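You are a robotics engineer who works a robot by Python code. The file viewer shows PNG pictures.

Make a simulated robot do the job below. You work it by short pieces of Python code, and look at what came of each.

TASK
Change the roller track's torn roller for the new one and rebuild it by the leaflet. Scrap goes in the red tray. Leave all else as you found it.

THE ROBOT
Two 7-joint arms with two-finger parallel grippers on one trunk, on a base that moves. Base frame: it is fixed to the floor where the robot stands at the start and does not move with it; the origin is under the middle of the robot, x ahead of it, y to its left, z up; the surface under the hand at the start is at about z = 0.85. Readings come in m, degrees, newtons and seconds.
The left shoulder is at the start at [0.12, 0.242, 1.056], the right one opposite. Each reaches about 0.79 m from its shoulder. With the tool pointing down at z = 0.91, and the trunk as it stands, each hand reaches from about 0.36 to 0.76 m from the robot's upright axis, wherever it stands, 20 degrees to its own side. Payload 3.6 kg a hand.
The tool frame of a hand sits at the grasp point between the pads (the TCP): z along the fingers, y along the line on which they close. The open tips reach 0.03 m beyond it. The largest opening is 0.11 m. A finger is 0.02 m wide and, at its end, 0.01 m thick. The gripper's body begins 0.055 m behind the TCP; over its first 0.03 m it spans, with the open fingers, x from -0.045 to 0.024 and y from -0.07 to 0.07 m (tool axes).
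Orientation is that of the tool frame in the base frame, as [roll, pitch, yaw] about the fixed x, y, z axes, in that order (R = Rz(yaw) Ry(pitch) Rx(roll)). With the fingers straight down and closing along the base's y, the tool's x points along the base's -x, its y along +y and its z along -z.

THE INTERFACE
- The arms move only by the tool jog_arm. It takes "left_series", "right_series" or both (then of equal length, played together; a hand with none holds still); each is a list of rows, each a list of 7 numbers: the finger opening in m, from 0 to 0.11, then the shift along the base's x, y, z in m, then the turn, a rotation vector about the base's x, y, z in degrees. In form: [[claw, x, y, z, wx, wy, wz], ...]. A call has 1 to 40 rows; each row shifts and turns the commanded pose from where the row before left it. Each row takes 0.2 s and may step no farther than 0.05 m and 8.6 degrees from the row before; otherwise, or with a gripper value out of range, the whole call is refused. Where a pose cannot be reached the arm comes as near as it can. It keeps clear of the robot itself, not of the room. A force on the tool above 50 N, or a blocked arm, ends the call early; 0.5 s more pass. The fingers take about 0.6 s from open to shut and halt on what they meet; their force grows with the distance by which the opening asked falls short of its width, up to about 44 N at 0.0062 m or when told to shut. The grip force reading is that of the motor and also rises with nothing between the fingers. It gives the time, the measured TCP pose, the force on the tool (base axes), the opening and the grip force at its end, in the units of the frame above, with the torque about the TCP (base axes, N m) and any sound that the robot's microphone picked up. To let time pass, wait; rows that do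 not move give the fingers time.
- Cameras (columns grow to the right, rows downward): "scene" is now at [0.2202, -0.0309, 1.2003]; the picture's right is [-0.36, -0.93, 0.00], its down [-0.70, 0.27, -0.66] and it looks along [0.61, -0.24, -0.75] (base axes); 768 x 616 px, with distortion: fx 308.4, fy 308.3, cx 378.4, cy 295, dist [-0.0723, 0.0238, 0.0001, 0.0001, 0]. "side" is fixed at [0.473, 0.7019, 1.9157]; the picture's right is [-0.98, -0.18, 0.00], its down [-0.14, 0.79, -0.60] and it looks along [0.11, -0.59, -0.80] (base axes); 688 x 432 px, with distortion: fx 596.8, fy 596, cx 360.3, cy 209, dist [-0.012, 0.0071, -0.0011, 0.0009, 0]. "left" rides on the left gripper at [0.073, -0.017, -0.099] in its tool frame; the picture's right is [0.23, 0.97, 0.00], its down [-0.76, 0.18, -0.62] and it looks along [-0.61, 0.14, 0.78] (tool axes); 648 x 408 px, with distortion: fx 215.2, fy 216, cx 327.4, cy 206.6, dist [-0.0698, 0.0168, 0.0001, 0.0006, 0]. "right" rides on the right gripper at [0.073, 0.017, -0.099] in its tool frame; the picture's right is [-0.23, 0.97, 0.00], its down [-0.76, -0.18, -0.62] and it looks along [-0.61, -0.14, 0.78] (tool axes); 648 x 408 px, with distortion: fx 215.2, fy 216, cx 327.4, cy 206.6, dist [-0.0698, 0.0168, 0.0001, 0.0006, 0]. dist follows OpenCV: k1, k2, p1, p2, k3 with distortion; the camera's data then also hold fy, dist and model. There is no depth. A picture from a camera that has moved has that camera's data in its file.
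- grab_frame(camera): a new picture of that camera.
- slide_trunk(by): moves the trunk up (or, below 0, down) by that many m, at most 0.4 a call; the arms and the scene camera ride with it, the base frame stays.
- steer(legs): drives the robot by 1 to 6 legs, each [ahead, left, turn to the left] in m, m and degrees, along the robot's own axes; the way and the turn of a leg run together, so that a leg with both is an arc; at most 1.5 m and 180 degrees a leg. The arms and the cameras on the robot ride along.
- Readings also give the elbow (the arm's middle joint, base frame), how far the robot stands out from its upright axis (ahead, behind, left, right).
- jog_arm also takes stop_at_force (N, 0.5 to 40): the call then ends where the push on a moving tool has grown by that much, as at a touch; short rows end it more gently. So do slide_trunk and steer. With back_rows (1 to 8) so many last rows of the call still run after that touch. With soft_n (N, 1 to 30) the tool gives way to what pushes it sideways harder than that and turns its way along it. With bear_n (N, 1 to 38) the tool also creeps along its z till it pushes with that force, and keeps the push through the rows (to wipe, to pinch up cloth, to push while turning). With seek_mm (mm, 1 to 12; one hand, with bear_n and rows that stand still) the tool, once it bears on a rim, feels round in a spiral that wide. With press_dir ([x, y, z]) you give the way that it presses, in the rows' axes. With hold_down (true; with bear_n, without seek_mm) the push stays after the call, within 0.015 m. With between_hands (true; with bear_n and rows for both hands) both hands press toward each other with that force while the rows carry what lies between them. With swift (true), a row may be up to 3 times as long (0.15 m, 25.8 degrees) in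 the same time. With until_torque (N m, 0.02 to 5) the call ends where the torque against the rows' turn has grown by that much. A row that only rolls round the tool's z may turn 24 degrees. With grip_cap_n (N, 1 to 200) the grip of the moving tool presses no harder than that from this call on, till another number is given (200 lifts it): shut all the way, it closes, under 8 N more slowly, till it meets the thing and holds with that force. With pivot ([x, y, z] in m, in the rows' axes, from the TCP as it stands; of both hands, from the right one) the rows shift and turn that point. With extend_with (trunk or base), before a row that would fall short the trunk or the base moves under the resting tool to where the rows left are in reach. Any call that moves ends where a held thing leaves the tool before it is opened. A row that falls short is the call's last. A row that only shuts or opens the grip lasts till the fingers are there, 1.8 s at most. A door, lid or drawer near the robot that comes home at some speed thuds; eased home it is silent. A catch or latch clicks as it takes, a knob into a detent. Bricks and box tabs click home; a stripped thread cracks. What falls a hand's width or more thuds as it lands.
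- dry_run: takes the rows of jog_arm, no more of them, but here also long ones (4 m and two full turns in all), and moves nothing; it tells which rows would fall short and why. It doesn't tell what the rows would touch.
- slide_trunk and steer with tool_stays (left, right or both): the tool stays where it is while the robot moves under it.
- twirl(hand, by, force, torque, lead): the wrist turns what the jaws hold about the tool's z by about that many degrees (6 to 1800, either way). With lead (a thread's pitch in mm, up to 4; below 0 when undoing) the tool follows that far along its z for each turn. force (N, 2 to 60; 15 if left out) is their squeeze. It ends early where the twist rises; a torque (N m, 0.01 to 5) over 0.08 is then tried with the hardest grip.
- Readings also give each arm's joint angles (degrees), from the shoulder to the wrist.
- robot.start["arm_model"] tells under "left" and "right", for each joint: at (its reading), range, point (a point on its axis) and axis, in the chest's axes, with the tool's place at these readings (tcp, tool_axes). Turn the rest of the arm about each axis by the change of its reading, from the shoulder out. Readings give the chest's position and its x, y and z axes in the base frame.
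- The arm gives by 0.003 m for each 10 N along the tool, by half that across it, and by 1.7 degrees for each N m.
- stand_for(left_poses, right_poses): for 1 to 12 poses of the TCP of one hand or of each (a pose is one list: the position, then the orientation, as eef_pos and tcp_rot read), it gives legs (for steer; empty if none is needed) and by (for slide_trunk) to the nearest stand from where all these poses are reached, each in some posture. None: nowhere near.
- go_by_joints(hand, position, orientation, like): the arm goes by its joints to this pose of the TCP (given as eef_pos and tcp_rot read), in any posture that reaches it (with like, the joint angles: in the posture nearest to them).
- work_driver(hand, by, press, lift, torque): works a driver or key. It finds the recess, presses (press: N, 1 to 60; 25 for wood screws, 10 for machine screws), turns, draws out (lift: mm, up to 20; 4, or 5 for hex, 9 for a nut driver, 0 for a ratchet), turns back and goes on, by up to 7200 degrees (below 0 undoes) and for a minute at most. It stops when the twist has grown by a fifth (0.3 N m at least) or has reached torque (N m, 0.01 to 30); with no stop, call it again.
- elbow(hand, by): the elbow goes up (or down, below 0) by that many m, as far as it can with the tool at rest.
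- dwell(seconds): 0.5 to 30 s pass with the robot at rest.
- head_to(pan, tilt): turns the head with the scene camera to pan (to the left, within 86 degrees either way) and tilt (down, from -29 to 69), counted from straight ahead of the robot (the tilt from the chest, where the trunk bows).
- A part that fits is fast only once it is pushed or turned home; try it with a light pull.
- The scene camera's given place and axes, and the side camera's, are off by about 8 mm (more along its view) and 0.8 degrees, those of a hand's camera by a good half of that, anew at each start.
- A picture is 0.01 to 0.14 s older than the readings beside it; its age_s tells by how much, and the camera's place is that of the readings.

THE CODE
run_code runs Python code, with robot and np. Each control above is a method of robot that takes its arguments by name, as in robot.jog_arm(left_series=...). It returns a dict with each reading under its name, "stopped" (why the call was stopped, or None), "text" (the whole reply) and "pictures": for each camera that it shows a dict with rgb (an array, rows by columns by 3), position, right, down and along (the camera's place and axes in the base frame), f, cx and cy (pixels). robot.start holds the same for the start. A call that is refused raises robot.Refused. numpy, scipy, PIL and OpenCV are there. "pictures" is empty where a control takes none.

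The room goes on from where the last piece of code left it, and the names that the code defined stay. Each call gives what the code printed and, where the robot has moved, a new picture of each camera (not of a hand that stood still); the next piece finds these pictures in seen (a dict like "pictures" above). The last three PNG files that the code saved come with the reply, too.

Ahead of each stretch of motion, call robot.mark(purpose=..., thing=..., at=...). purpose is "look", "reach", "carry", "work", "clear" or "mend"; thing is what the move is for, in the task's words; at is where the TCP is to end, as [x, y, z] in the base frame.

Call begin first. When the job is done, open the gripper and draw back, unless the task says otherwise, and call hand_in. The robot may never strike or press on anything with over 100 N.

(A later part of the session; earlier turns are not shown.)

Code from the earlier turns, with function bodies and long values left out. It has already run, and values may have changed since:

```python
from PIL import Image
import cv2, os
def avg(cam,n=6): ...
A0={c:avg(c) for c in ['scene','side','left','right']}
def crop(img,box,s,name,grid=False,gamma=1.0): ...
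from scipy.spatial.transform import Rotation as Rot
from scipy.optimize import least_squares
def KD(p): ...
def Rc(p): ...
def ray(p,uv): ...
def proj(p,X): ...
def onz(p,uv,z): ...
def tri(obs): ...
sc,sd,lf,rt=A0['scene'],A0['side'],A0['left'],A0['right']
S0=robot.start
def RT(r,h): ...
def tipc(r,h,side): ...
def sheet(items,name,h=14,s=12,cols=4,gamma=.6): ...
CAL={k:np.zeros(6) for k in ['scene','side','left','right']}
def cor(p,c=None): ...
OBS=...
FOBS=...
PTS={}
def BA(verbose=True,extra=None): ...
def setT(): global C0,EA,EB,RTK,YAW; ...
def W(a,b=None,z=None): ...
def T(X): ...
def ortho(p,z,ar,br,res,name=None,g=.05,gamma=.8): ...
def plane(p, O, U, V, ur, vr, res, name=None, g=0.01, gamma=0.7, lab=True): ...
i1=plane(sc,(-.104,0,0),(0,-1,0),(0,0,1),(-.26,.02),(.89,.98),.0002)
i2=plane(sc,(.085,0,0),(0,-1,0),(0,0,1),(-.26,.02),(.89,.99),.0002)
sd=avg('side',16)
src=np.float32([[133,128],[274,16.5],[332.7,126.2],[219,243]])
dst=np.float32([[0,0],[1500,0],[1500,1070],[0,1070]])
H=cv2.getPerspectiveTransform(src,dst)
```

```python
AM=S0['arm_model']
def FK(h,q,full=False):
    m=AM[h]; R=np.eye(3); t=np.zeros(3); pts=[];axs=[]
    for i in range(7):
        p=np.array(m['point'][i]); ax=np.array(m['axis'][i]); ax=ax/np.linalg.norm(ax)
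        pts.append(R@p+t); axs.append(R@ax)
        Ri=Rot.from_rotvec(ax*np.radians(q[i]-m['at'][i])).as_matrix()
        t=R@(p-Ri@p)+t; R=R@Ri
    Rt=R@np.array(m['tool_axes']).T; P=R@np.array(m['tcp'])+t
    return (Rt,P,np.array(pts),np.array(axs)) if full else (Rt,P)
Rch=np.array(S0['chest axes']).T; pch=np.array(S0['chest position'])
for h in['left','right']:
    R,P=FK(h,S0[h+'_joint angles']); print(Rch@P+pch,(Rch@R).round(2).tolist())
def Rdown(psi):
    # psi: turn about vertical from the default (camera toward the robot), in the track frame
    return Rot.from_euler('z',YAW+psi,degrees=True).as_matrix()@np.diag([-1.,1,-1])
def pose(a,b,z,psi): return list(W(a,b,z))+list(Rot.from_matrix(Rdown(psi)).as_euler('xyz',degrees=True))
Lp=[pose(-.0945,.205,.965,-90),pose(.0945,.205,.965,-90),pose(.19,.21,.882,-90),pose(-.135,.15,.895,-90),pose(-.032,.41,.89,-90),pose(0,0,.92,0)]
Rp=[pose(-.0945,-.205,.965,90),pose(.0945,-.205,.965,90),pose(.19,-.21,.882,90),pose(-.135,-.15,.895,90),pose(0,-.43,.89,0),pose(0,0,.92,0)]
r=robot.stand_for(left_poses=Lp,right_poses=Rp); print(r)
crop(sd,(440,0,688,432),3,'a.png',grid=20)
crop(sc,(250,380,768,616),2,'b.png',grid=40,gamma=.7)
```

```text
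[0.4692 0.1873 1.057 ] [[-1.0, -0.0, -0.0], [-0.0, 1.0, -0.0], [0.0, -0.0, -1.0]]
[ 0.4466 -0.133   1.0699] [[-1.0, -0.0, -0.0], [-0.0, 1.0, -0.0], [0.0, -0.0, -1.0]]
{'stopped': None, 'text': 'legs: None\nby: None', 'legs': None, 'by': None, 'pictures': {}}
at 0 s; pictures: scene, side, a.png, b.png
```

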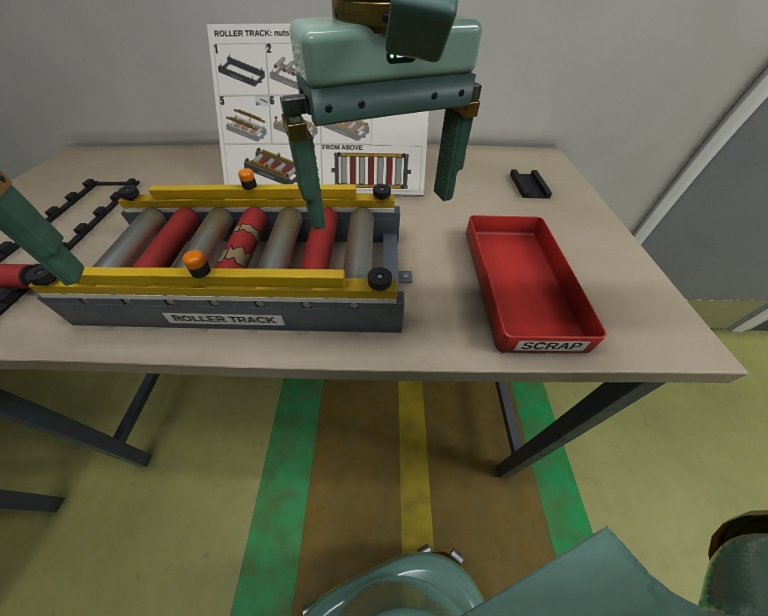

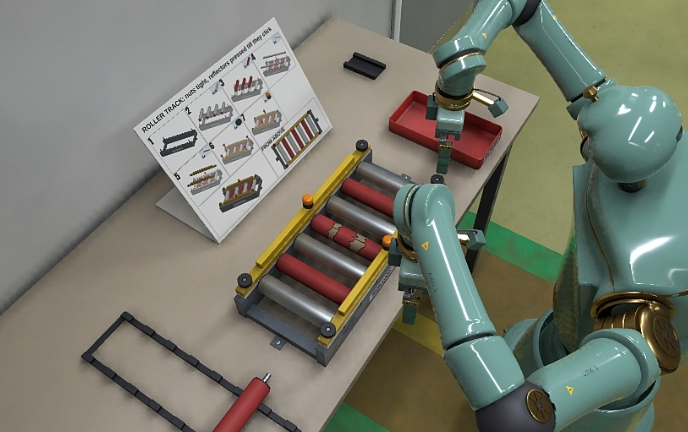

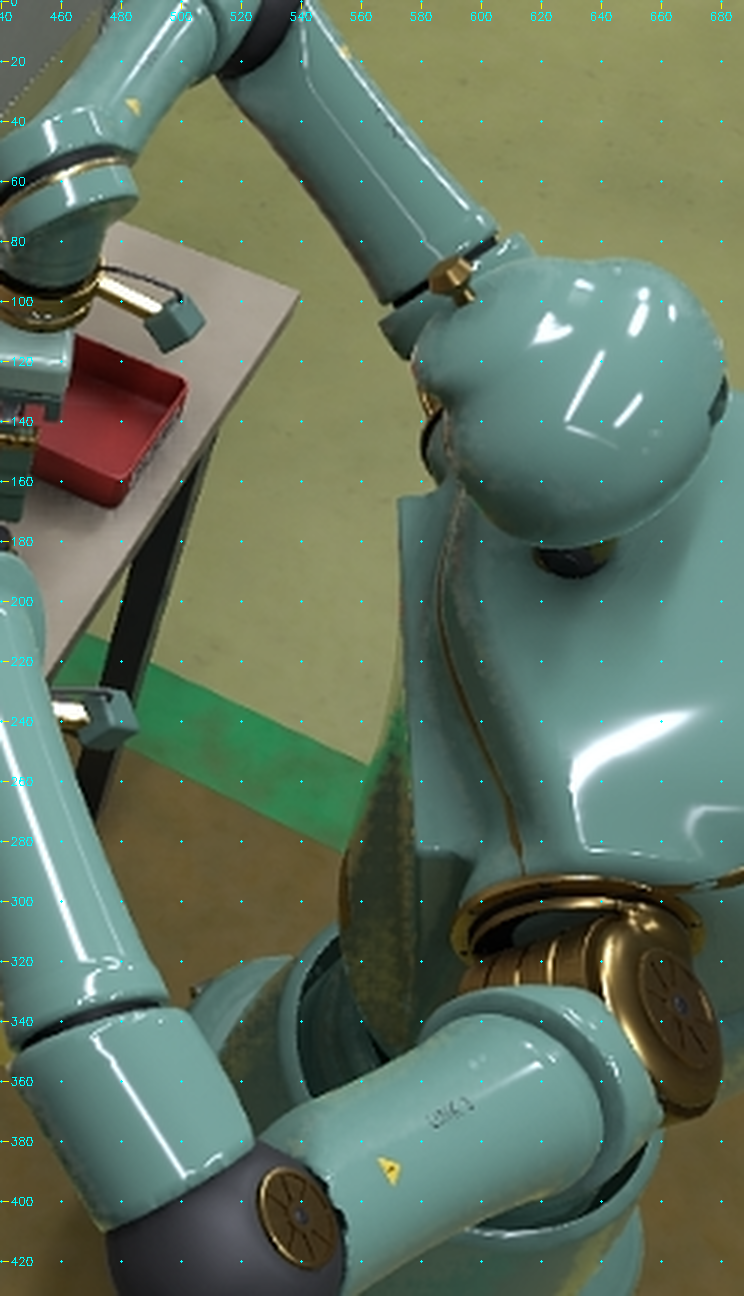

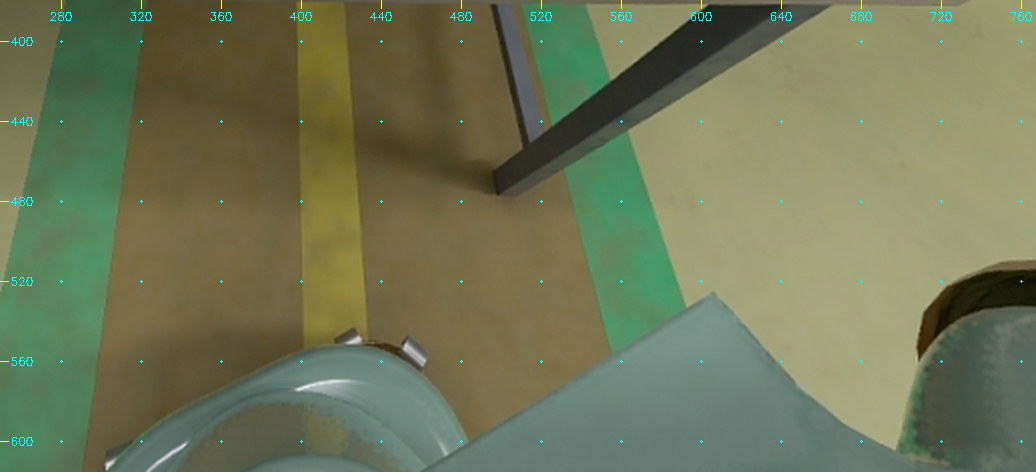

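```python
print('chest corner',tri([(cor(sc),(606,526)),(cor(sd),(573,165))]))
def IK(h,Rg,Pg,q0,Rb,pb,wreg=.02,elb=None):
    rng=np.array(AM[h]['range']); mid=rng.mean(1); half=(rng[:,1]-rng[:,0])/2
    Rl=Rb.T@Rg; Pl=Rb.T@(Pg-pb)
    def f(q):
        R,P=FK(h,q)
        return np.r_[(P-Pl)*1000,np.degrees(Rot.from_matrix(R@Rl.T).as_rotvec())*3,(q-q0)*wreg*.3,1.0*((q-mid)/half)**6]
    s=least_squares(f,np.clip(q0,rng[:,0]+1.1,rng[:,1]-1.1),bounds=(rng[:,0]+1,rng[:,1]-1),max_nfev=60)
    return s.x,np.linalg.norm(s.fun[:6])
def chain(h,ps,ra,rb,dz,q0=None):
    Rb=RTK@Rch; pb=W(ra,rb,0)+RTK@(pch+[0,0,dz])
    q=np.array(S0[h+'_joint angles']) if q0 is None else q0
    R,P=FK(h,q); cur=np.r_[T(Rb@P+pb),0]
    for p in ps:
        p=np.array(p,float)
        for s in (.33,.66,1):
            m=cur+(p-cur)*s
            q,e=IK(h,Rdown(m[3]),W(m[:3]),q,Rb,pb)
        cur=p
        el=T(Rb@FK(h,q,True)[2][3]+pb)
        print(h,p,q.round(0),'err %.1f'%e,'elbow',el.round(2))
for dz in (0,.12):
    print('dz',dz)
    chain('left',[(-.0945,.205,.965,-90),(.0945,.205,.965,-90),(.19,.21,.882,-90),(.19,.21,1.03,-90),(-.135,.15,.895,-90),(-.135,.15,1.03,-90),(-.032,.41,.89,-90),(0,0,1.0,0),(0,0,.92,0)],-.48,0,dz)
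    chain('right',[(-.0945,-.205,.965,90),(.0945,-.205,.965,90),(.19,-.21,.882,90),(.19,-.21,1.03,90),(-.135,-.15,.895,90),(-.135,-.15,1.03,90),(0,0,.92,0),(0,-.43,.89,0)],-.48,0,dz)
```

```text
chest corner (array([ 0.1984, -0.1296,  1.0464]), [array([0. , 0.1]), array([-0., -0.])])
dz 0
left [ -0.0945   0.205    0.965  -90.    ] [ 135.   55.  -99.  135.  146. -108.   23.] err 0.0 elbow [-0.18  0.48  1.15]
left [  0.0945   0.205    0.965  -90.    ] [ 122.   38.  -95.   90.  141. -116.    0.] err 0.0 elbow [-0.11  0.41  1.13]
left [  0.19    0.21    0.882 -90.   ] [ 105.   25.  -83.   59.  124. -116.  -17.] err 0.0 elbow [-0.06  0.35  1.05]
left [  0.19   0.21   1.03 -90.  ] [ 121.   19.  -84.   46.  144. -136.  -11.] err 0.0 elbow [-0.07  0.32  1.14]
left [ -0.135   0.15    0.895 -90.   ] [ 125.   43. -102.  143.  129.  -96.   36.] err 1.3 elbow [-0.13  0.44  1.13]
left [ -0.135   0.15    1.03  -90.   ] [ 146.   44.  -94.  133.  161. -107.   32.] err 0.0 elbow [-0.17  0.44  1.21]
left [ -0.032   0.41    0.89  -90.   ] [ 118.   82.  -99.  116.  130. -112.  -19.] err 0.0 elbow [-0.29  0.55  1.07]
left [0. 0. 1. 0.] [ 129.   12.  -93.   94.  148. -110.  116.] err 0.0 elbow [-0.07  0.28  1.18]
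left [0.   0.   0.92 0.  ] [ 117.   13.  -93.   98.  134. -107.  119.] err 0.0 elbow [-0.06  0.28  1.11]
right [-0.0945 -0.205   0.965  90.    ] [ 169.   21. -143.  143.  -95.   52. -171.] err 94.3 elbow [-0.2  -0.34  1.31]
right [ 0.0945 -0.205   0.965  90.    ] [ 159.   27. -146.  124. -115.   47. -171.] err 121.7 elbow [-0.17 -0.37  1.27]
right [ 0.19  -0.21   0.882 90.   ] [ 139.   26. -146.  104. -125.   38. -171.] err 124.5 elbow [-0.11 -0.36  1.19]
right [ 0.19 -0.21  1.03 90.  ] [ 157.   26. -146.  109. -117.   40. -171.] err 157.6 elbow [-0.16 -0.36  1.26]
right [-0.135 -0.15   0.895 90.   ] [ 160.   13. -138.  143.  -90.   46. -171.] err 45.6 elbow [-0.16 -0.29  1.29]
right [-0.135 -0.15   1.03  90.   ] [ 151.   34.  -95.  143.  -90.   92. -171.] err 91.3 elbow [-0.16 -0.39  1.25]
right [0.   0.   0.92 0.  ] [ 125.   12. -102.   98. -101.   96. -126.] err 0.0 elbow [-0.06 -0.28  1.15]
right [ 0.   -0.43  0.89  0.  ] [ 156.   71. -146.  111. -110.   92. -171.] err 20.9 elbow [-0.27 -0.53  1.13]
dz 0.12
left [ -0.0945   0.205    0.965  -90.    ] [ 108.   56.  -97.  138.  119. -104.   24.] err 0.0 elbow [-0.16  0.49  1.18]
left [  0.0945   0.205    0.965  -90.    ] [ 104.   40.  -90.   93.  122. -107.   -3.] err 0.0 elbow [-0.1   0.42  1.16]
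left [  0.19    0.21    0.882 -90.   ] [  92.   22.  -81.   54.  109. -102.  -27.] err 0.0 elbow [-0.07  0.33  1.11]
left [  0.19   0.21   1.03 -90.  ] [ 107.   24.  -81.   58.  127. -121.  -15.] err 0.0 elbow [-0.06  0.34  1.18]
left [ -0.135   0.15    0.895 -90.   ] [  92.   44.  -98.  140.  103. -105.   40.] err 0.0 elbow [-0.13  0.44  1.11]
left [ -0.135   0.15    1.03  -90.   ] [126.  44. -99. 143. 133. -99.  37.] err 0.0 elbow [-0.13  0.44  1.25]
left [ -0.032   0.41    0.89  -90.   ] [ 93.  80. -94. 113. 108. -90. -29.] err 0.0 elbow [-0.28  0.54  1.16]
left [0. 0. 1. 0.] [116.  13. -98.  99. 129. -99. 116.] err 0.0 elbow [-0.05  0.28  1.22]
left [0.   0.   0.92 0.  ] [ 102.   13.  -97.   98.  115. -100.  116.] err 0.0 elbow [-0.05  0.28  1.15]
right [-0.0945 -0.205   0.965  90.    ] [ 149.   25. -146.  143. -114.   53. -171.] err 45.2 elbow [-0.13 -0.36  1.36]
right [ 0.0945 -0.205   0.965  90.    ] [ 141.   27. -146.  118. -124.   47. -171.] err 94.5 elbow [-0.11 -0.37  1.32]
right [ 0.19  -0.21   0.882 90.   ] [ 123.   24. -146.   94. -130.   33. -171.] err 104.5 elbow [-0.07 -0.35  1.24]
right [ 0.19 -0.21  1.03 90.  ] [ 143.   26. -146.  105. -123.   39. -171.] err 130.1 elbow [-0.11 -0.36  1.33]
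right [-0.135 -0.15   0.895 90.   ] [ 136.   20. -144.  140. -117.   48. -170.] err 0.0 elbow [-0.09 -0.33  1.31]
right [-0.135 -0.15   1.03  90.   ] [ 159.   16. -134.  143.  -90.   52. -171.] err 52.5 elbow [-0.16 -0.31  1.41]
right [0.   0.   0.92 0.  ] [ 112.   10. -109.   98. -111.   85. -119.] err 0.0 elbow [-0.05 -0.27  1.2 ]
right [ 0.   -0.43  0.89  0.  ] [ 135.   69. -144.  104. -106.   72. -171.] err 0.1 elbow [-0.24 -0.53  1.22]
at 0 s; pictures: none, as the robot has not moved
```

```python
def show(r,hands=('left','right')):
    s='t %.1f stopped %s'%(r['t'],r['stopped'])
    for h in hands:
        R,t=RT(r,h); Rl=RTK.T@R
        psi=np.degrees(np.arctan2(-Rl[1,0],-Rl[0,0]))
        s+='\n %s T%s psi %.1f tilt(%.1f,%.1f) w %.4f grip %.1f F%s M%s q%s'%(h,T(t),psi,np.degrees(Rl[0,2]),np.degrees(Rl[1,2]),r[h+'_width'],r[h+'_finger_force'],(np.array(r[h+'_contact_force'])@RTK).round(1),(np.array(r[h+'_ft_torque'])@RTK).round(2),np.round(r[h+'_joint angles']).astype(int).tolist())
    ex=[l for l in r['text'].split('\n') if not l.startswith(('left_','right_','t:','trunk travel','robot x','stands out','chest','head pan'))]
    print(s+('\n  >> '+' | '.join(ex) if ex else ''))
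x,y,hd=S0['robot x, y, heading']
D=W(-.505,0,0)[:2]-[x,y]; th=np.radians(YAW-hd)
v=Rot.from_euler('z',-np.radians(hd)-th/2).as_matrix()[:2,:2]@D*(th/2)/np.sin(th/2)
robot.mark(purpose='reach',thing='roller track',at=list(W(-.035,.187,1.156)))
r=robot.slide_trunk(by=0.10); show(r)
r=robot.steer(legs=[[float(v[0]),float(v[1]),float(np.degrees(th))]]); show(r)
robot.mark(purpose='look',thing='roller track',at=list(r['left_eef_pos']))
r=robot.head_to(pan=0,tilt=50); print(r['text'])
print(T(list(r['robot x, y, heading'][:2])+[0]),r['robot x, y, heading'][2]-YAW)
LAST=r
```

```text
t 1.8 stopped None
 left T[-0.198   0.0979  1.1546] psi 22.3 tilt(0.1,-0.2) w 0.1100 grip 0.1 F[-0.8 -0.2 -0.3] M[-0.02  0.02 -0.01] q[140, 38, -109, 99, 158, -113, 93]
 right T[-0.0968 -0.2076  1.1678] psi 22.2 tilt(-0.4,-0.2) w 0.1101 grip 0.1 F[-0.1 -0.4 -0.4] M[-0.02  0.01 -0.01] q[135, 32, -99, 100, -98, 118, -153]
t 4.2 stopped None
 left T[-0.0315  0.1902  1.1548] psi -0.4 tilt(0.1,-0.2) w 0.1100 grip 0.1 F[0.6 0.  0.3] M[-0.06  0.01  0.02] q[140, 38, -109, 99, 158, -113, 93]
 right T[-0.0576 -0.1297  1.1692] psi -0.4 tilt(-0.3,-0.1) w 0.1101 grip 0.1 F[-0.5  0.5  0.7] M[-0.02  0.03  0.01] q[135, 32, -99, 100, -98, 118, -153]
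t: 5.4
left_eef_pos: [0.6593, 0.2093, 1.155]
left_tcp_rot: [-179.8, 0.2, 157.4]
left_contact_force: [0.6, -0.1, -0.1]
left_ft_torque: [0.02, 0.02, -0.01]
left_width: 0.11
left_finger_force: 0.1
left_joint angles: [139.8, 38.2, -109.1, 99.0, 158.1, -112.8, 93.3]
left_elbow: [0.5784, 0.4886, 1.3178]
right_eef_pos: [0.5152, -0.0776, 1.1684]
right_tcp_rot: [-180.0, -0.2, 157.4]
right_contact_force: [-0.3, -1.2, 0.2]
right_ft_torque: [0.01, -0.01, -0.01]
right_width: 0.1101
right_finger_force: 0.0
right_joint angles: [135.4, 32.3, -98.8, 99.6, -98.3, 117.8, -153.1]
right_elbow: [0.295, -0.256, 1.3155]
trunk travel left (down, up): [-0.274, 0.489]
robot x, y, heading: [0.1554, 0.2181, -22.7]
stands out: [0.524, 0.315, 0.486, 0.45]
chest position: [0.2093, 0.1928, 1.1605]
chest axes: [[0.909, -0.3795, -0.1724], [0.3853, 0.9228, 0.0], [0.1591, -0.0664, 0.985]]
head pan, tilt: [0.0, 49.9]
[-0.5019  0.0065  0.    ] -0.5197242810308147
at 5 s; pictures: scene, right, left, side
```

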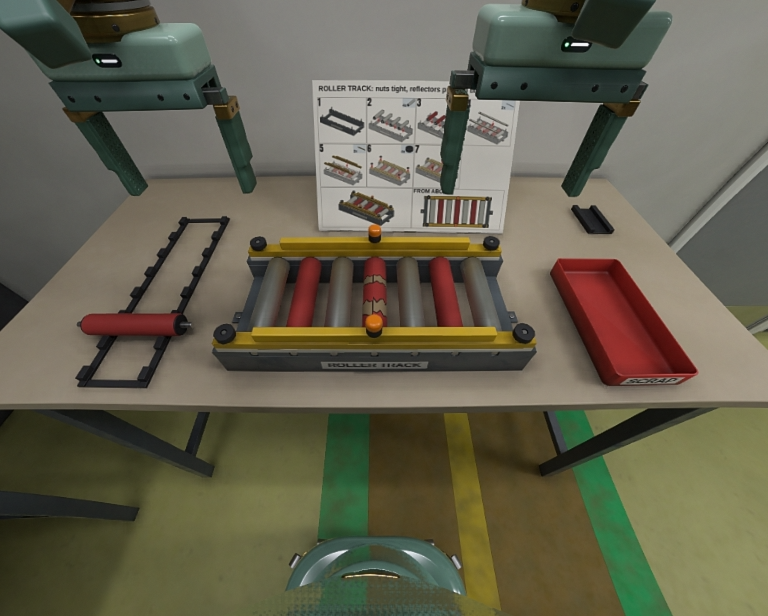

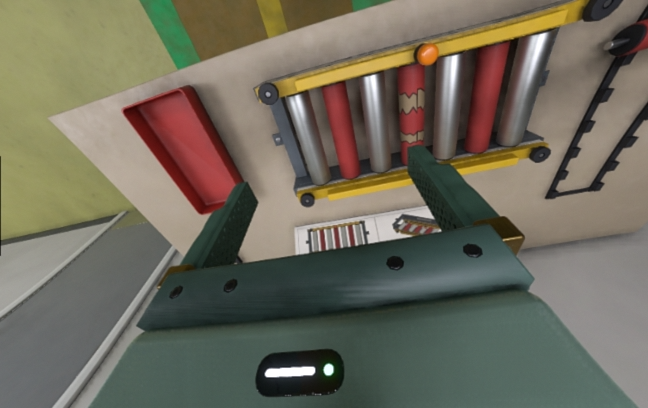

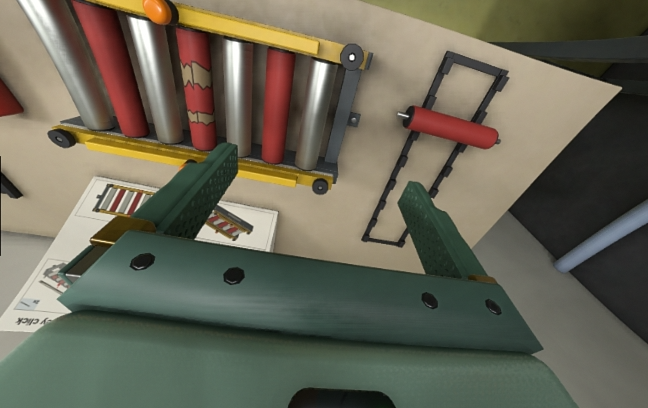

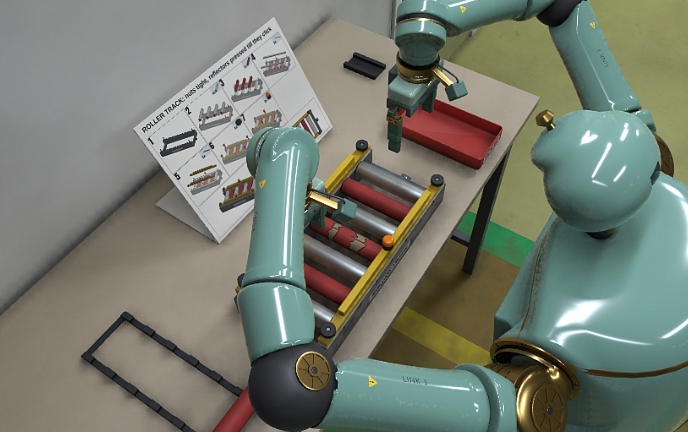

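```python
def grab(cam,n=5):
    p=avg(cam,n); p['cam']=cam; return p
A1={c:grab(c) for c in ['scene','side','left','right']}; S1=LAST
sc1,sd1,lf1,rt1=A1['scene'],A1['side'],A1['left'],A1['right']
items=[]
for p in (sc1,rt1,lf1):
    for n in ['NL','FL','NR','FR']:
        q=proj(cor(p),PTS[n])[0]; items.append((p,q,q)); print(p['cam'],n,q.round(1))
for h,s in [('left',1),('left',-1),('right',1),('right',-1)]:
    q=proj(cor(sc1),tipc(S1,h,s)); items.append((sc1,q.mean(0),q)); print(h,s,q.round(1).tolist())
sheet(items,'a.png')
def chain2(h,ps,rd,da=0,q0=None):
    Rb=np.array(rd['chest axes']).T; pb=np.array(rd['chest position'])+EA*da
    q=np.array(rd[h+'_joint angles']) if q0 is None else q0
    R,P=FK(h,q); cur=np.r_[T(Rb@P+pb),0]
    for p in ps:
        p=np.array(p,float)
        for s in (.33,.66,1):
            m=cur+(p-cur)*s
            q,e=IK(h,Rdown(m[3]),W(m[:3]),q,Rb,pb)
        cur=p
        el=T(Rb@FK(h,q,True)[2][3]+pb)
        print(h,p,q.round(0),'err %.1f'%e,'elbow',el.round(2))
for da in (0,.04):
    print('da',da)
    chain2('left',[(-.0945,.205,.965,-90),(.0945,.205,.965,-90),(.19,.21,.882,-90),(.19,.21,1.03,-90),(-.135,.15,.895,-90),(-.135,.15,1.03,-90),(-.032,.41,.89,-90),(0,0,1.0,0),(0,0,.92,0)],S1,da)
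    chain2('right',[(-.0945,-.205,.965,-90),(.0945,-.205,.965,-90),(.19,-.21,.882,-90),(.19,-.21,1.03,-90),(-.135,-.15,.895,-90),(-.135,-.15,1.03,-90),(0,0,.92,-180),(0,-.43,.89,-180)],S1,da)
```

```text
scene NL [223.4 331.8]
scene FL [257.4 240.9]
scene NR [523.9 330.9]
scene FR [491.  240.6]
right NL [610.3   1.1]
right FL [542.1 155.3]
right NR [268.3  94.1]
right FR [308.  201.3]
left NL [351.4  57.2]
left FL [319.8 188.5]
left NR [-134.2  -99.5]
left FR [ 59.3 140.5]
left 1 [[150.5, 186.1], [141.3, 196.4], [132.3, 196.6], [141.8, 186.3]]
left -1 [[248.5, 184.0], [243.0, 194.3], [252.5, 194.1], [257.6, 183.8]]
right 1 [[450.6, 184.0], [453.9, 195.1], [443.3, 195.0], [440.5, 183.9]]
right -1 [[559.4, 186.4], [567.5, 197.5], [577.4, 197.8], [569.0, 186.6]]
da 0
left [ -0.0945   0.205    0.965  -90.    ] [ 104.   52.  -96.  125.  124. -105.   16.] err 0.0 elbow [-0.21  0.47  1.17]
left [  0.0945   0.205    0.965  -90.    ] [  98.   31.  -87.   73.  124. -112.  -11.] err 0.0 elbow [-0.14  0.38  1.15]
left [  0.19    0.21    0.882 -90.   ] [ 91.   3. -79.  11. 107. -97. -52.] err 10.5 elbow [-0.11  0.23  1.11]
left [  0.19   0.21   1.03 -90.  ] [ 103.    2.  -57.   11.   99. -120.  -41.] err 8.7 elbow [-0.11  0.23  1.19]
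left [ -0.135   0.15    0.895 -90.   ] [  84.  -18.  146.    3.  -78. -163.    1.] err 199.3 elbow [-0.14  0.16  1.05]
left [ -0.135   0.15    1.03  -90.   ] [ 157.  -22.  146.  131.  -90.  -84. -138.] err 120.6 elbow [-0.24  0.14  1.39]
left [ -0.032   0.41    0.89  -90.   ] [ 121.  -13.  132.  100.  -92.  -61. -147.] err 0.0 elbow [-0.13  0.2   1.25]
left [0. 0. 1. 0.] [ 103.  -22.  146.    3.  -78. -142.   78.] err 94.5 elbow [-0.13  0.14  1.15]
left [0.   0.   0.92 0.  ] [  94.  -22.  146.    3.  -92. -127.   66.] err 92.2 elbow [-0.13  0.14  1.1 ]
right [ -0.0945  -0.205    0.965  -90.    ] [ 109.   52. -101.  124. -119.  101.  -50.] err 0.0 elbow [-0.21 -0.47  1.19]
right [  0.0945  -0.205    0.965  -90.    ] [ 107.   29. -102.   72. -113.  100.  -80.] err 0.0 elbow [-0.14 -0.37  1.18]
right [  0.19   -0.21    0.882 -90.   ] [  93.    2. -100.   11. -110.   93. -109.] err 13.0 elbow [-0.12 -0.22  1.11]
right [  0.19  -0.21   1.03 -90.  ] [ 105.    2.  -84.   11. -133.  115. -120.] err 11.1 elbow [-0.11 -0.22  1.19]
right [ -0.135  -0.15    0.895 -90.   ] [ 100.   42. -105.  129. -128.   94.  -31.] err 0.0 elbow [-0.18 -0.43  1.15]
right [ -0.135  -0.15    1.03  -90.   ] [ 118.   43.  -97.  129. -109.  104.  -39.] err 0.0 elbow [-0.19 -0.43  1.23]
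right [   0.      0.      0.92 -180.  ] [ 101.    9. -101.   82. -116.   95.   44.] err 0.0 elbow [-0.11 -0.26  1.16]
right [   0.     -0.43    0.89 -180.  ] [  99.   65. -103.   88. -117.   91.   -5.] err 0.0 elbow [-0.27 -0.51  1.15]
da 0.04
left [ -0.0945   0.205    0.965  -90.    ] [ 106.   55.  -97.  134.  123. -104.   22.] err 0.0 elbow [-0.18  0.48  1.18]
left [  0.0945   0.205    0.965  -90.    ] [ 100.   37.  -90.   86.  125. -109.   -5.] err 0.0 elbow [-0.11  0.41  1.16]
left [  0.19    0.21    0.882 -90.   ] [  88.   18.  -79.   44.  110. -104.  -31.] err 0.0 elbow [-0.08  0.31  1.1 ]
left [  0.19   0.21   1.03 -90.  ] [ 102.   18.  -78.   45.  126. -125.  -19.] err 0.0 elbow [-0.08  0.31  1.17]
left [ -0.135   0.15    0.895 -90.   ] [  90.   44.  -97.  137.  108. -104.   38.] err 0.0 elbow [-0.14  0.44  1.11]
left [ -0.135   0.15    1.03  -90.   ] [ 122.   44.  -98.  138.  137. -101.   34.] err 0.0 elbow [-0.15  0.44  1.24]
left [ -0.032   0.41    0.89  -90.   ] [ 91.  77. -94. 110. 112. -94. -28.] err 0.0 elbow [-0.28  0.54  1.14]
left [0. 0. 1. 0.] [ 111.   12.  -97.   93.  132. -102.  113.] err 0.0 elbow [-0.07  0.28  1.21]
left [0.   0.   0.92 0.  ] [  97.   12.  -95.   93.  118. -102.  114.] err 0.0 elbow [-0.07  0.28  1.14]
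right [ -0.0945  -0.205    0.965  -90.    ] [ 109.   55. -101.  133. -120.  101.  -44.] err 0.0 elbow [-0.19 -0.48  1.18]
right [  0.0945  -0.205    0.965  -90.    ] [ 108.   36. -102.   85. -114.  100.  -73.] err 0.0 elbow [-0.12 -0.4   1.19]
right [  0.19   -0.21    0.882 -90.   ] [  95.   16. -101.   41. -112.   94.  -94.] err 0.0 elbow [-0.08 -0.3   1.13]
right [  0.19  -0.21   1.03 -90.  ] [ 111.   17. -103.   43. -111.  111. -101.] err 0.0 elbow [-0.08 -0.3   1.21]
right [ -0.135  -0.15    0.895 -90.   ] [ 101.   43. -108.  137. -130.   93.  -23.] err 0.0 elbow [-0.14 -0.43  1.15]
right [ -0.135  -0.15    1.03  -90.   ] [ 119.   45.  -95.  137. -107.  104.  -31.] err 0.0 elbow [-0.16 -0.44  1.23]
right [   0.      0.      0.92 -180.  ] [ 102.   11. -101.   93. -117.   95.   52.] err 0.0 elbow [-0.07 -0.27  1.16]
right [   0.     -0.43    0.89 -180.  ] [  99.   72. -103.   98. -119.   91.   -1.] err 0.0 elbow [-0.26 -0.53  1.15]
at 5 s; pictures: a.png
```

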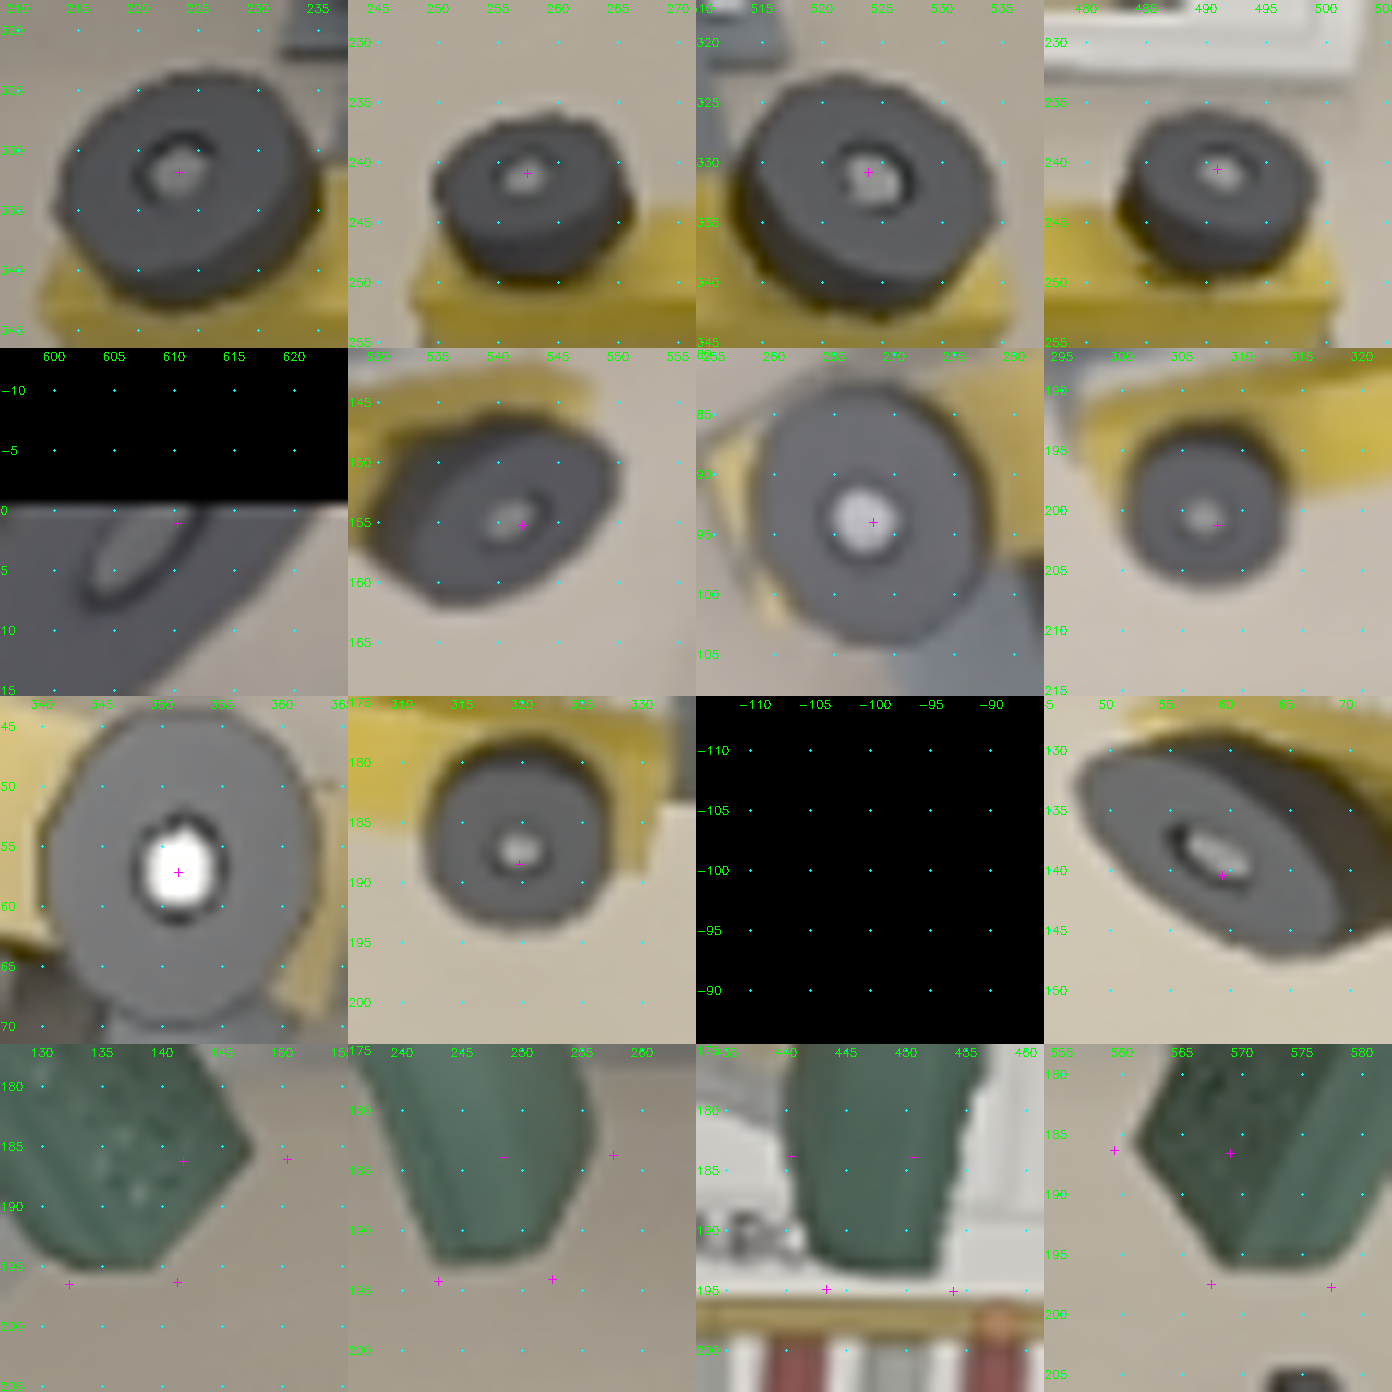

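```python
OBS['NL']+=[(sc1,(223.2,331.4)),(lf1,(351.5,56.8))]
OBS['FL']+=[(sc1,(257.3,240.8)),(rt1,(541.1,154.9)),(lf1,(319.8,187.7))]
OBS['NR']+=[(sc1,(524.4,331.3)),(rt1,(267.5,94.0))]
OBS['FR']+=[(sc1,(491.3,240.6)),(rt1,(306.8,200.7)),(lf1,(58.7,139.0))]
FOBS+=[(sc1,S1,'left',1,-1,0,(147.9,185.4)),(sc1,S1,'left',1,1,0,(139,195.3)),(sc1,S1,'left',-1,1,0,(242.7,193)),(sc1,S1,'right',1,1,0,(452.8,194)),(sc1,S1,'right',-1,-1,0,(561,185.7)),(sc1,S1,'right',-1,1,0,(568.5,196.3))]
s=BA(); setT(); print(C0,YAW)
for n in ['NL','FL','NR','FR','baseNL']: print(n,T(PTS[n]))
robot.mark(purpose='reach',thing='roller track',at=list(W(.009,.19,1.155)))
r=robot.steer(legs=[[0.042,-0.005,0.4]]); show(r); LAST=r
print(T(list(r['robot x, y, heading'][:2])+[0]),r['robot x, y, heading'][2]-YAW)
```

```text
cost 23.36789779610537 finger [0.0096 0.0298 0.0007]
scene [ 7.937  -4.6056  9.1676] [0.2632 0.0062 0.2031]
side [ 0.6464 -1.924   3.7233] [-0.2283 -0.3501 -0.0228]
left [ 4.0201 -1.335   7.5672] [-0.286   0.386  -0.0612]
right [-0.119  -0.7588 -2.0824] [-0.0067 -0.2477 -0.214 ]
[('left1', 'scene', array([1.1, 0.4])), ('left1', 'scene', array([1.2, 0.4]))]
[0.6167 0.0228 0.    ] -22.26483449410489
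NL [-0.0941  0.205   0.9483]
FL [0.0941 0.2047 0.9481]
NR [-0.0937 -0.205   0.9482]
FR [ 0.0937 -0.2047  0.9482]
baseNL [-0.1037  0.2344  0.8503]
t 6.9 stopped None
 left T[0.0089 0.1885 1.1562] psi 0.2 tilt(0.1,-0.3) w 0.1100 grip 0.1 F[1.4 0.6 0.4] M[-0.02 -0.01 -0.03] q[140, 38, -109, 99, 158, -113, 93]
 right T[-0.0128 -0.1315  1.1686] psi 0.2 tilt(-0.3,-0.0) w 0.1101 grip 0.1 F[ 0.3 -0.8  0. ] M[0.01 0.03 0.01] q[135, 32, -99, 100, -98, 118, -153]
[-0.4601 -0.0027  0.    ] -0.03516550589511169
at 7 s; pictures: scene, right, left, side
```

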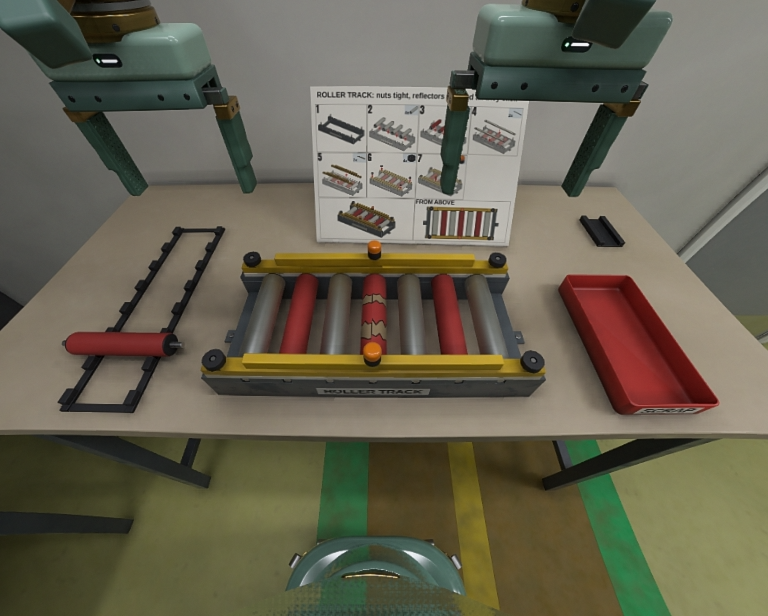

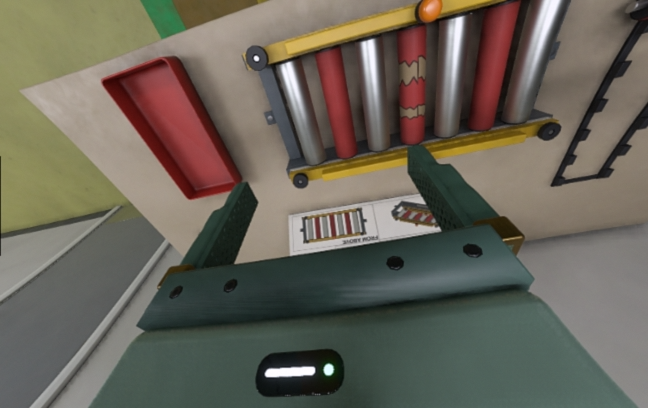

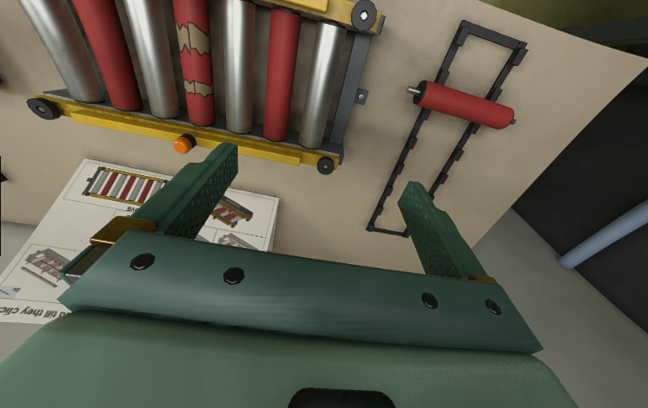

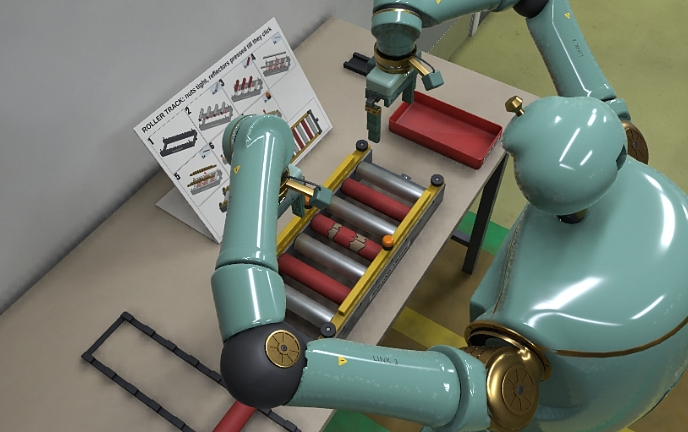

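```python
from scipy.spatial.transform import Slerp
def state(r,h):
    R,t=RT(r,h); Rl=RTK.T@R
    return T(t),np.degrees(np.arctan2(-Rl[1,0],-Rl[0,0])),R
CLAW={'left':.11,'right':.11}
def curve(P,rad):
    # polyline with rounded corners -> dense samples (columns: a,b,z,psi,claw)
    P=[np.array(p,float) for p in P]; out=[P[0]]
    def seg(p,q):
        for s in np.linspace(0,1,40)[1:]: out.append(p+(q-p)*s)
    for i in range(1,len(P)-1):
        l0=np.linalg.norm((P[i]-P[i-1])[:3]); l1=np.linalg.norm((P[i+1]-P[i])[:3])
        A=P[i]+(P[i-1]-P[i])*min(.5,rad/max(l0,1e-6)); B=P[i]+(P[i+1]-P[i])*min(.5,rad/max(l1,1e-6))
        seg(out[-1],A)
        for s in np.linspace(0,1,30)[1:]: out.append((1-s)**2*A+2*s*(1-s)*P[i]+s*s*B)
    seg(out[-1],P[-1]); return np.array(out)
def plan(paths,v=.03,wv=7.5,rad=.025,n=None,ease=True,rd=None,level=True):
    # paths: hand -> list of (a,b,z,psi,claw); psi is unwrapped to the nearest of the present one unless given as ('abs',x)
    rd=rd or LAST; C={};S={}
    for h,ps in paths.items():
        p,psi,R=state(rd,h)
        ps=[list(q) for q in ps]
        ref=PSI.get(h,psi); psi=psi+360*round((ref-psi)/360)
        cur=np.r_[p,psi,CLAW[h]]; L=[cur]
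        for q in ps: L.append(np.array([L[-1][i] if (i>=len(q) or q[i] is None) else q[i] for i in range(5)]))
        c=curve(L,rad); d=np.diff(c,axis=0)
        S[h]=np.r_[0,np.cumsum(np.maximum(np.linalg.norm(d[:,:3],axis=1)/v,abs(d[:,3])/wv)+1e-9)]; C[h]=(c,R,psi)
    need=max(s[-1] for s in S.values())
    if n is None: n=int(np.ceil(need+(1.5 if ease and need>1.5 else 0)-1e-6)); n=max(n,1)
    w=np.ones(n)
    if ease and n>=4: w[0]=.5;w[-1]=.3;w[-2]=.7
    elif ease and n==3: w[-1]=.5
    u=np.r_[0,np.cumsum(w)/w.sum()]
    rows={};end={}
    for h in paths:
        c,R,psi=C[h]; s=S[h]
        pts=np.array([np.interp(u*s[-1],s,c[:,i]) for i in range(5)]).T
        E=Rot.from_matrix(R@Rdown(psi).T).as_rotvec()
        Rs=[Rot.from_rotvec(E*((1-min(1,2*x)) if level else 1)).as_matrix()@Rdown(p[3]) for x,p in zip(u,pts)]
        rows[h]=[[float(np.clip(pts[i+1,4],0,.11))]+[float(x) for x in RTK@(pts[i+1,:3]-pts[i,:3])]+[float(x) for x in np.degrees(Rot.from_matrix(Rs[i+1]@Rs[i].T).as_rotvec())] for i in range(n)]
        end[h]=pts[-1]
    return rows,end
PSI={'left':0,'right':0}
def go(paths,purpose=None,thing=None,dry=False,hold=0,jk={},**kw):
    global LAST
    rows,end=plan(paths,**kw)
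    for h in rows: rows[h]+=[[rows[h][-1][0],0,0,0,0,0,0]]*hold
    args={h+'_series':rows[h] for h in rows}
    if dry:
        r=robot.dry_run(**args); print(len(list(rows.values())[0]),'rows:',r['text']); return r
    if purpose: robot.mark(purpose=purpose,thing=thing,at=[float(x) for x in W(list(end.values())[0][:3])])
    r=robot.jog_arm(**args,**jk); LAST=r
    for h in rows: CLAW[h]=rows[h][-1][0]; PSI[h]=end[h][3]
    show(r,tuple(rows)); return r
NUT={n:T(PTS[n]) for n in ['NL','FL','NR','FR']}
P={'left':[(.094,.205,1.005,-90,.045)],'right':[(.094,-.205,1.005,-90,.045)]}
go(P,dry=True)
r=go(P,'reach','far nuts')
```

```text
14 rows: every row is in reach
t 11.3 stopped None
 left T[0.0933 0.2047 1.0052] psi -90.1 tilt(-0.2,0.0) w 0.0453 grip 0.1 F[0.2 0.5 0.3] M[ 0.01  0.03 -0.01] q[102, 37, -85, 86, 131, -118, 0]
 right T[ 0.0917 -0.2062  1.0048] psi -90.3 tilt(-0.1,-0.1) w 0.0457 grip 0.1 F[-0.9 -0.7  0.1] M[-0.01  0.02 -0.01] q[112, 37, -102, 87, -112, 104, -73]
  >> left joints allow a turn about the tool's z of: [200.0, -200.0] | right joints allow a turn about the tool's z of: [270.0, -100.0]
at 11 s; pictures: scene, right, left, side
```

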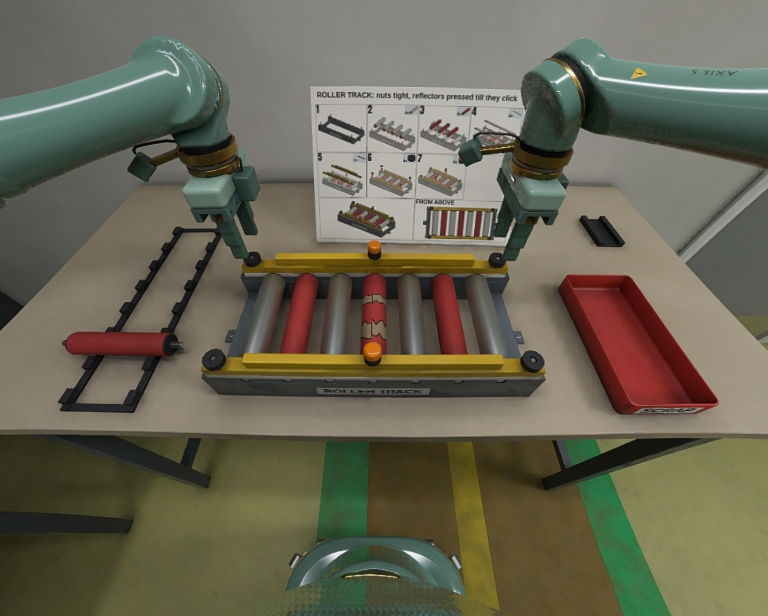

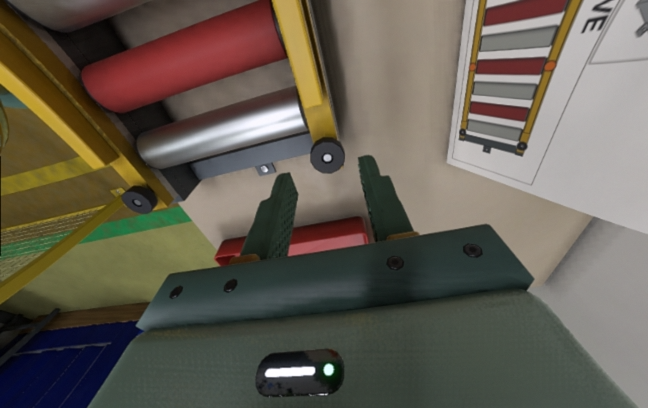

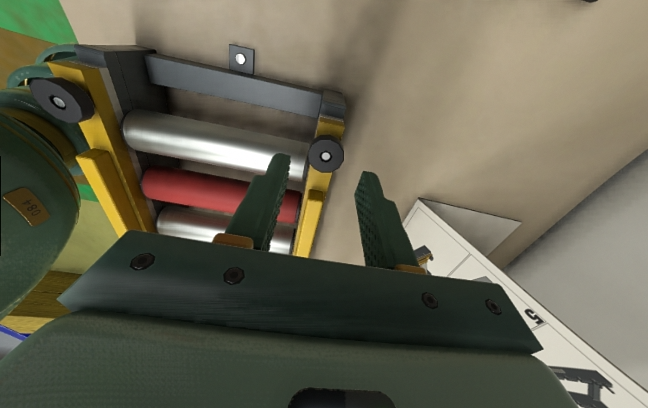

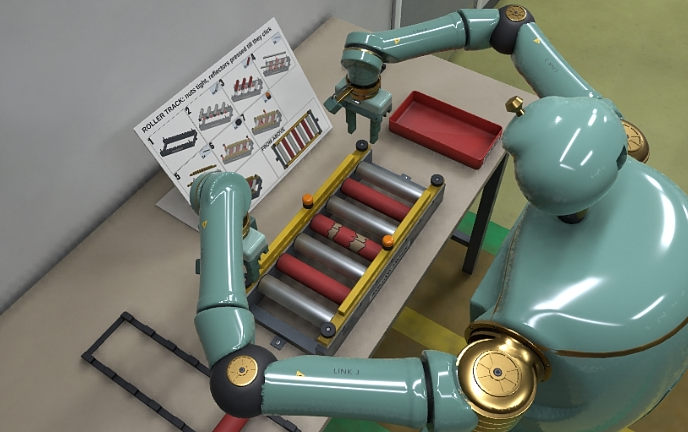

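```python
A2={c:grab(c) for c in ['scene','side','left','right']}; S2=LAST
sc2,sd2,lf2,rt2=A2['scene'],A2['side'],A2['left'],A2['right']
items=[]
for p,ns in ((lf2,['NL','FL','tabL']),(rt2,['NR','FR','tabR']),(sc2,['NL','FL','NR','FR'])):
    for n in ns:
        q=proj(cor(p),PTS[n])[0]; items.append((p,q,q)); print(p['cam'],n,q.round(1))
def tipc(r,h,side):
    R,t=RT(r,h); w=r[h+'_width']/2+.0007
    return np.array([t+R@np.array([x,side*(w+y),0.0298]) for x,y in [(-.0096,0),(.0096,0),(.0096,.009),(-.0096,.009)]])
for p,h,s in [(lf2,'left',1),(lf2,'left',-1),(rt2,'right',1),(rt2,'right',-1),(sc2,'left',-1),(sc2,'right',-1)]:
    q=proj(cor(p),tipc(S2,h,s)); items.append((p,q.mean(0),q)); print(h,s,q.round(1).tolist())
sheet(items,'a.png',h=17,s=10)
crop(sc2,(305,80,535,250),6,'b.png')
crop(lf2,(20,20,380,270),4,'c.png')
```

```text
left NL [ 55.9 103. ]
left FL [324.6 157.9]
left tabL [239.7  59.4]
right NR [135.8 203.7]
right FR [326.7 158.5]
right tabR [262.2 169.8]
scene NL [212.5 357.8]
scene FL [251.4 256.5]
scene NR [532.8 359.2]
scene FR [497.5 257.7]
left 1 [[352.4, 194.6], [361.2, 170.6], [374.4, 173.5], [364.7, 197.0]]
left -1 [[285.0, 181.4], [288.5, 155.2], [273.8, 152.2], [271.5, 178.8]]
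right 1 [[360.1, 183.4], [356.1, 159.0], [369.9, 156.1], [372.9, 180.9]]
right -1 [[296.3, 196.0], [287.5, 173.6], [275.1, 176.3], [284.7, 198.3]]
left -1 [[247.8, 254.4], [235.7, 254.4], [233.9, 258.4], [246.1, 258.4]]
right -1 [[513.6, 256.5], [501.4, 256.4], [502.9, 260.4], [515.2, 260.6]]
at 11 s; pictures: a.png, b.png, c.png
```

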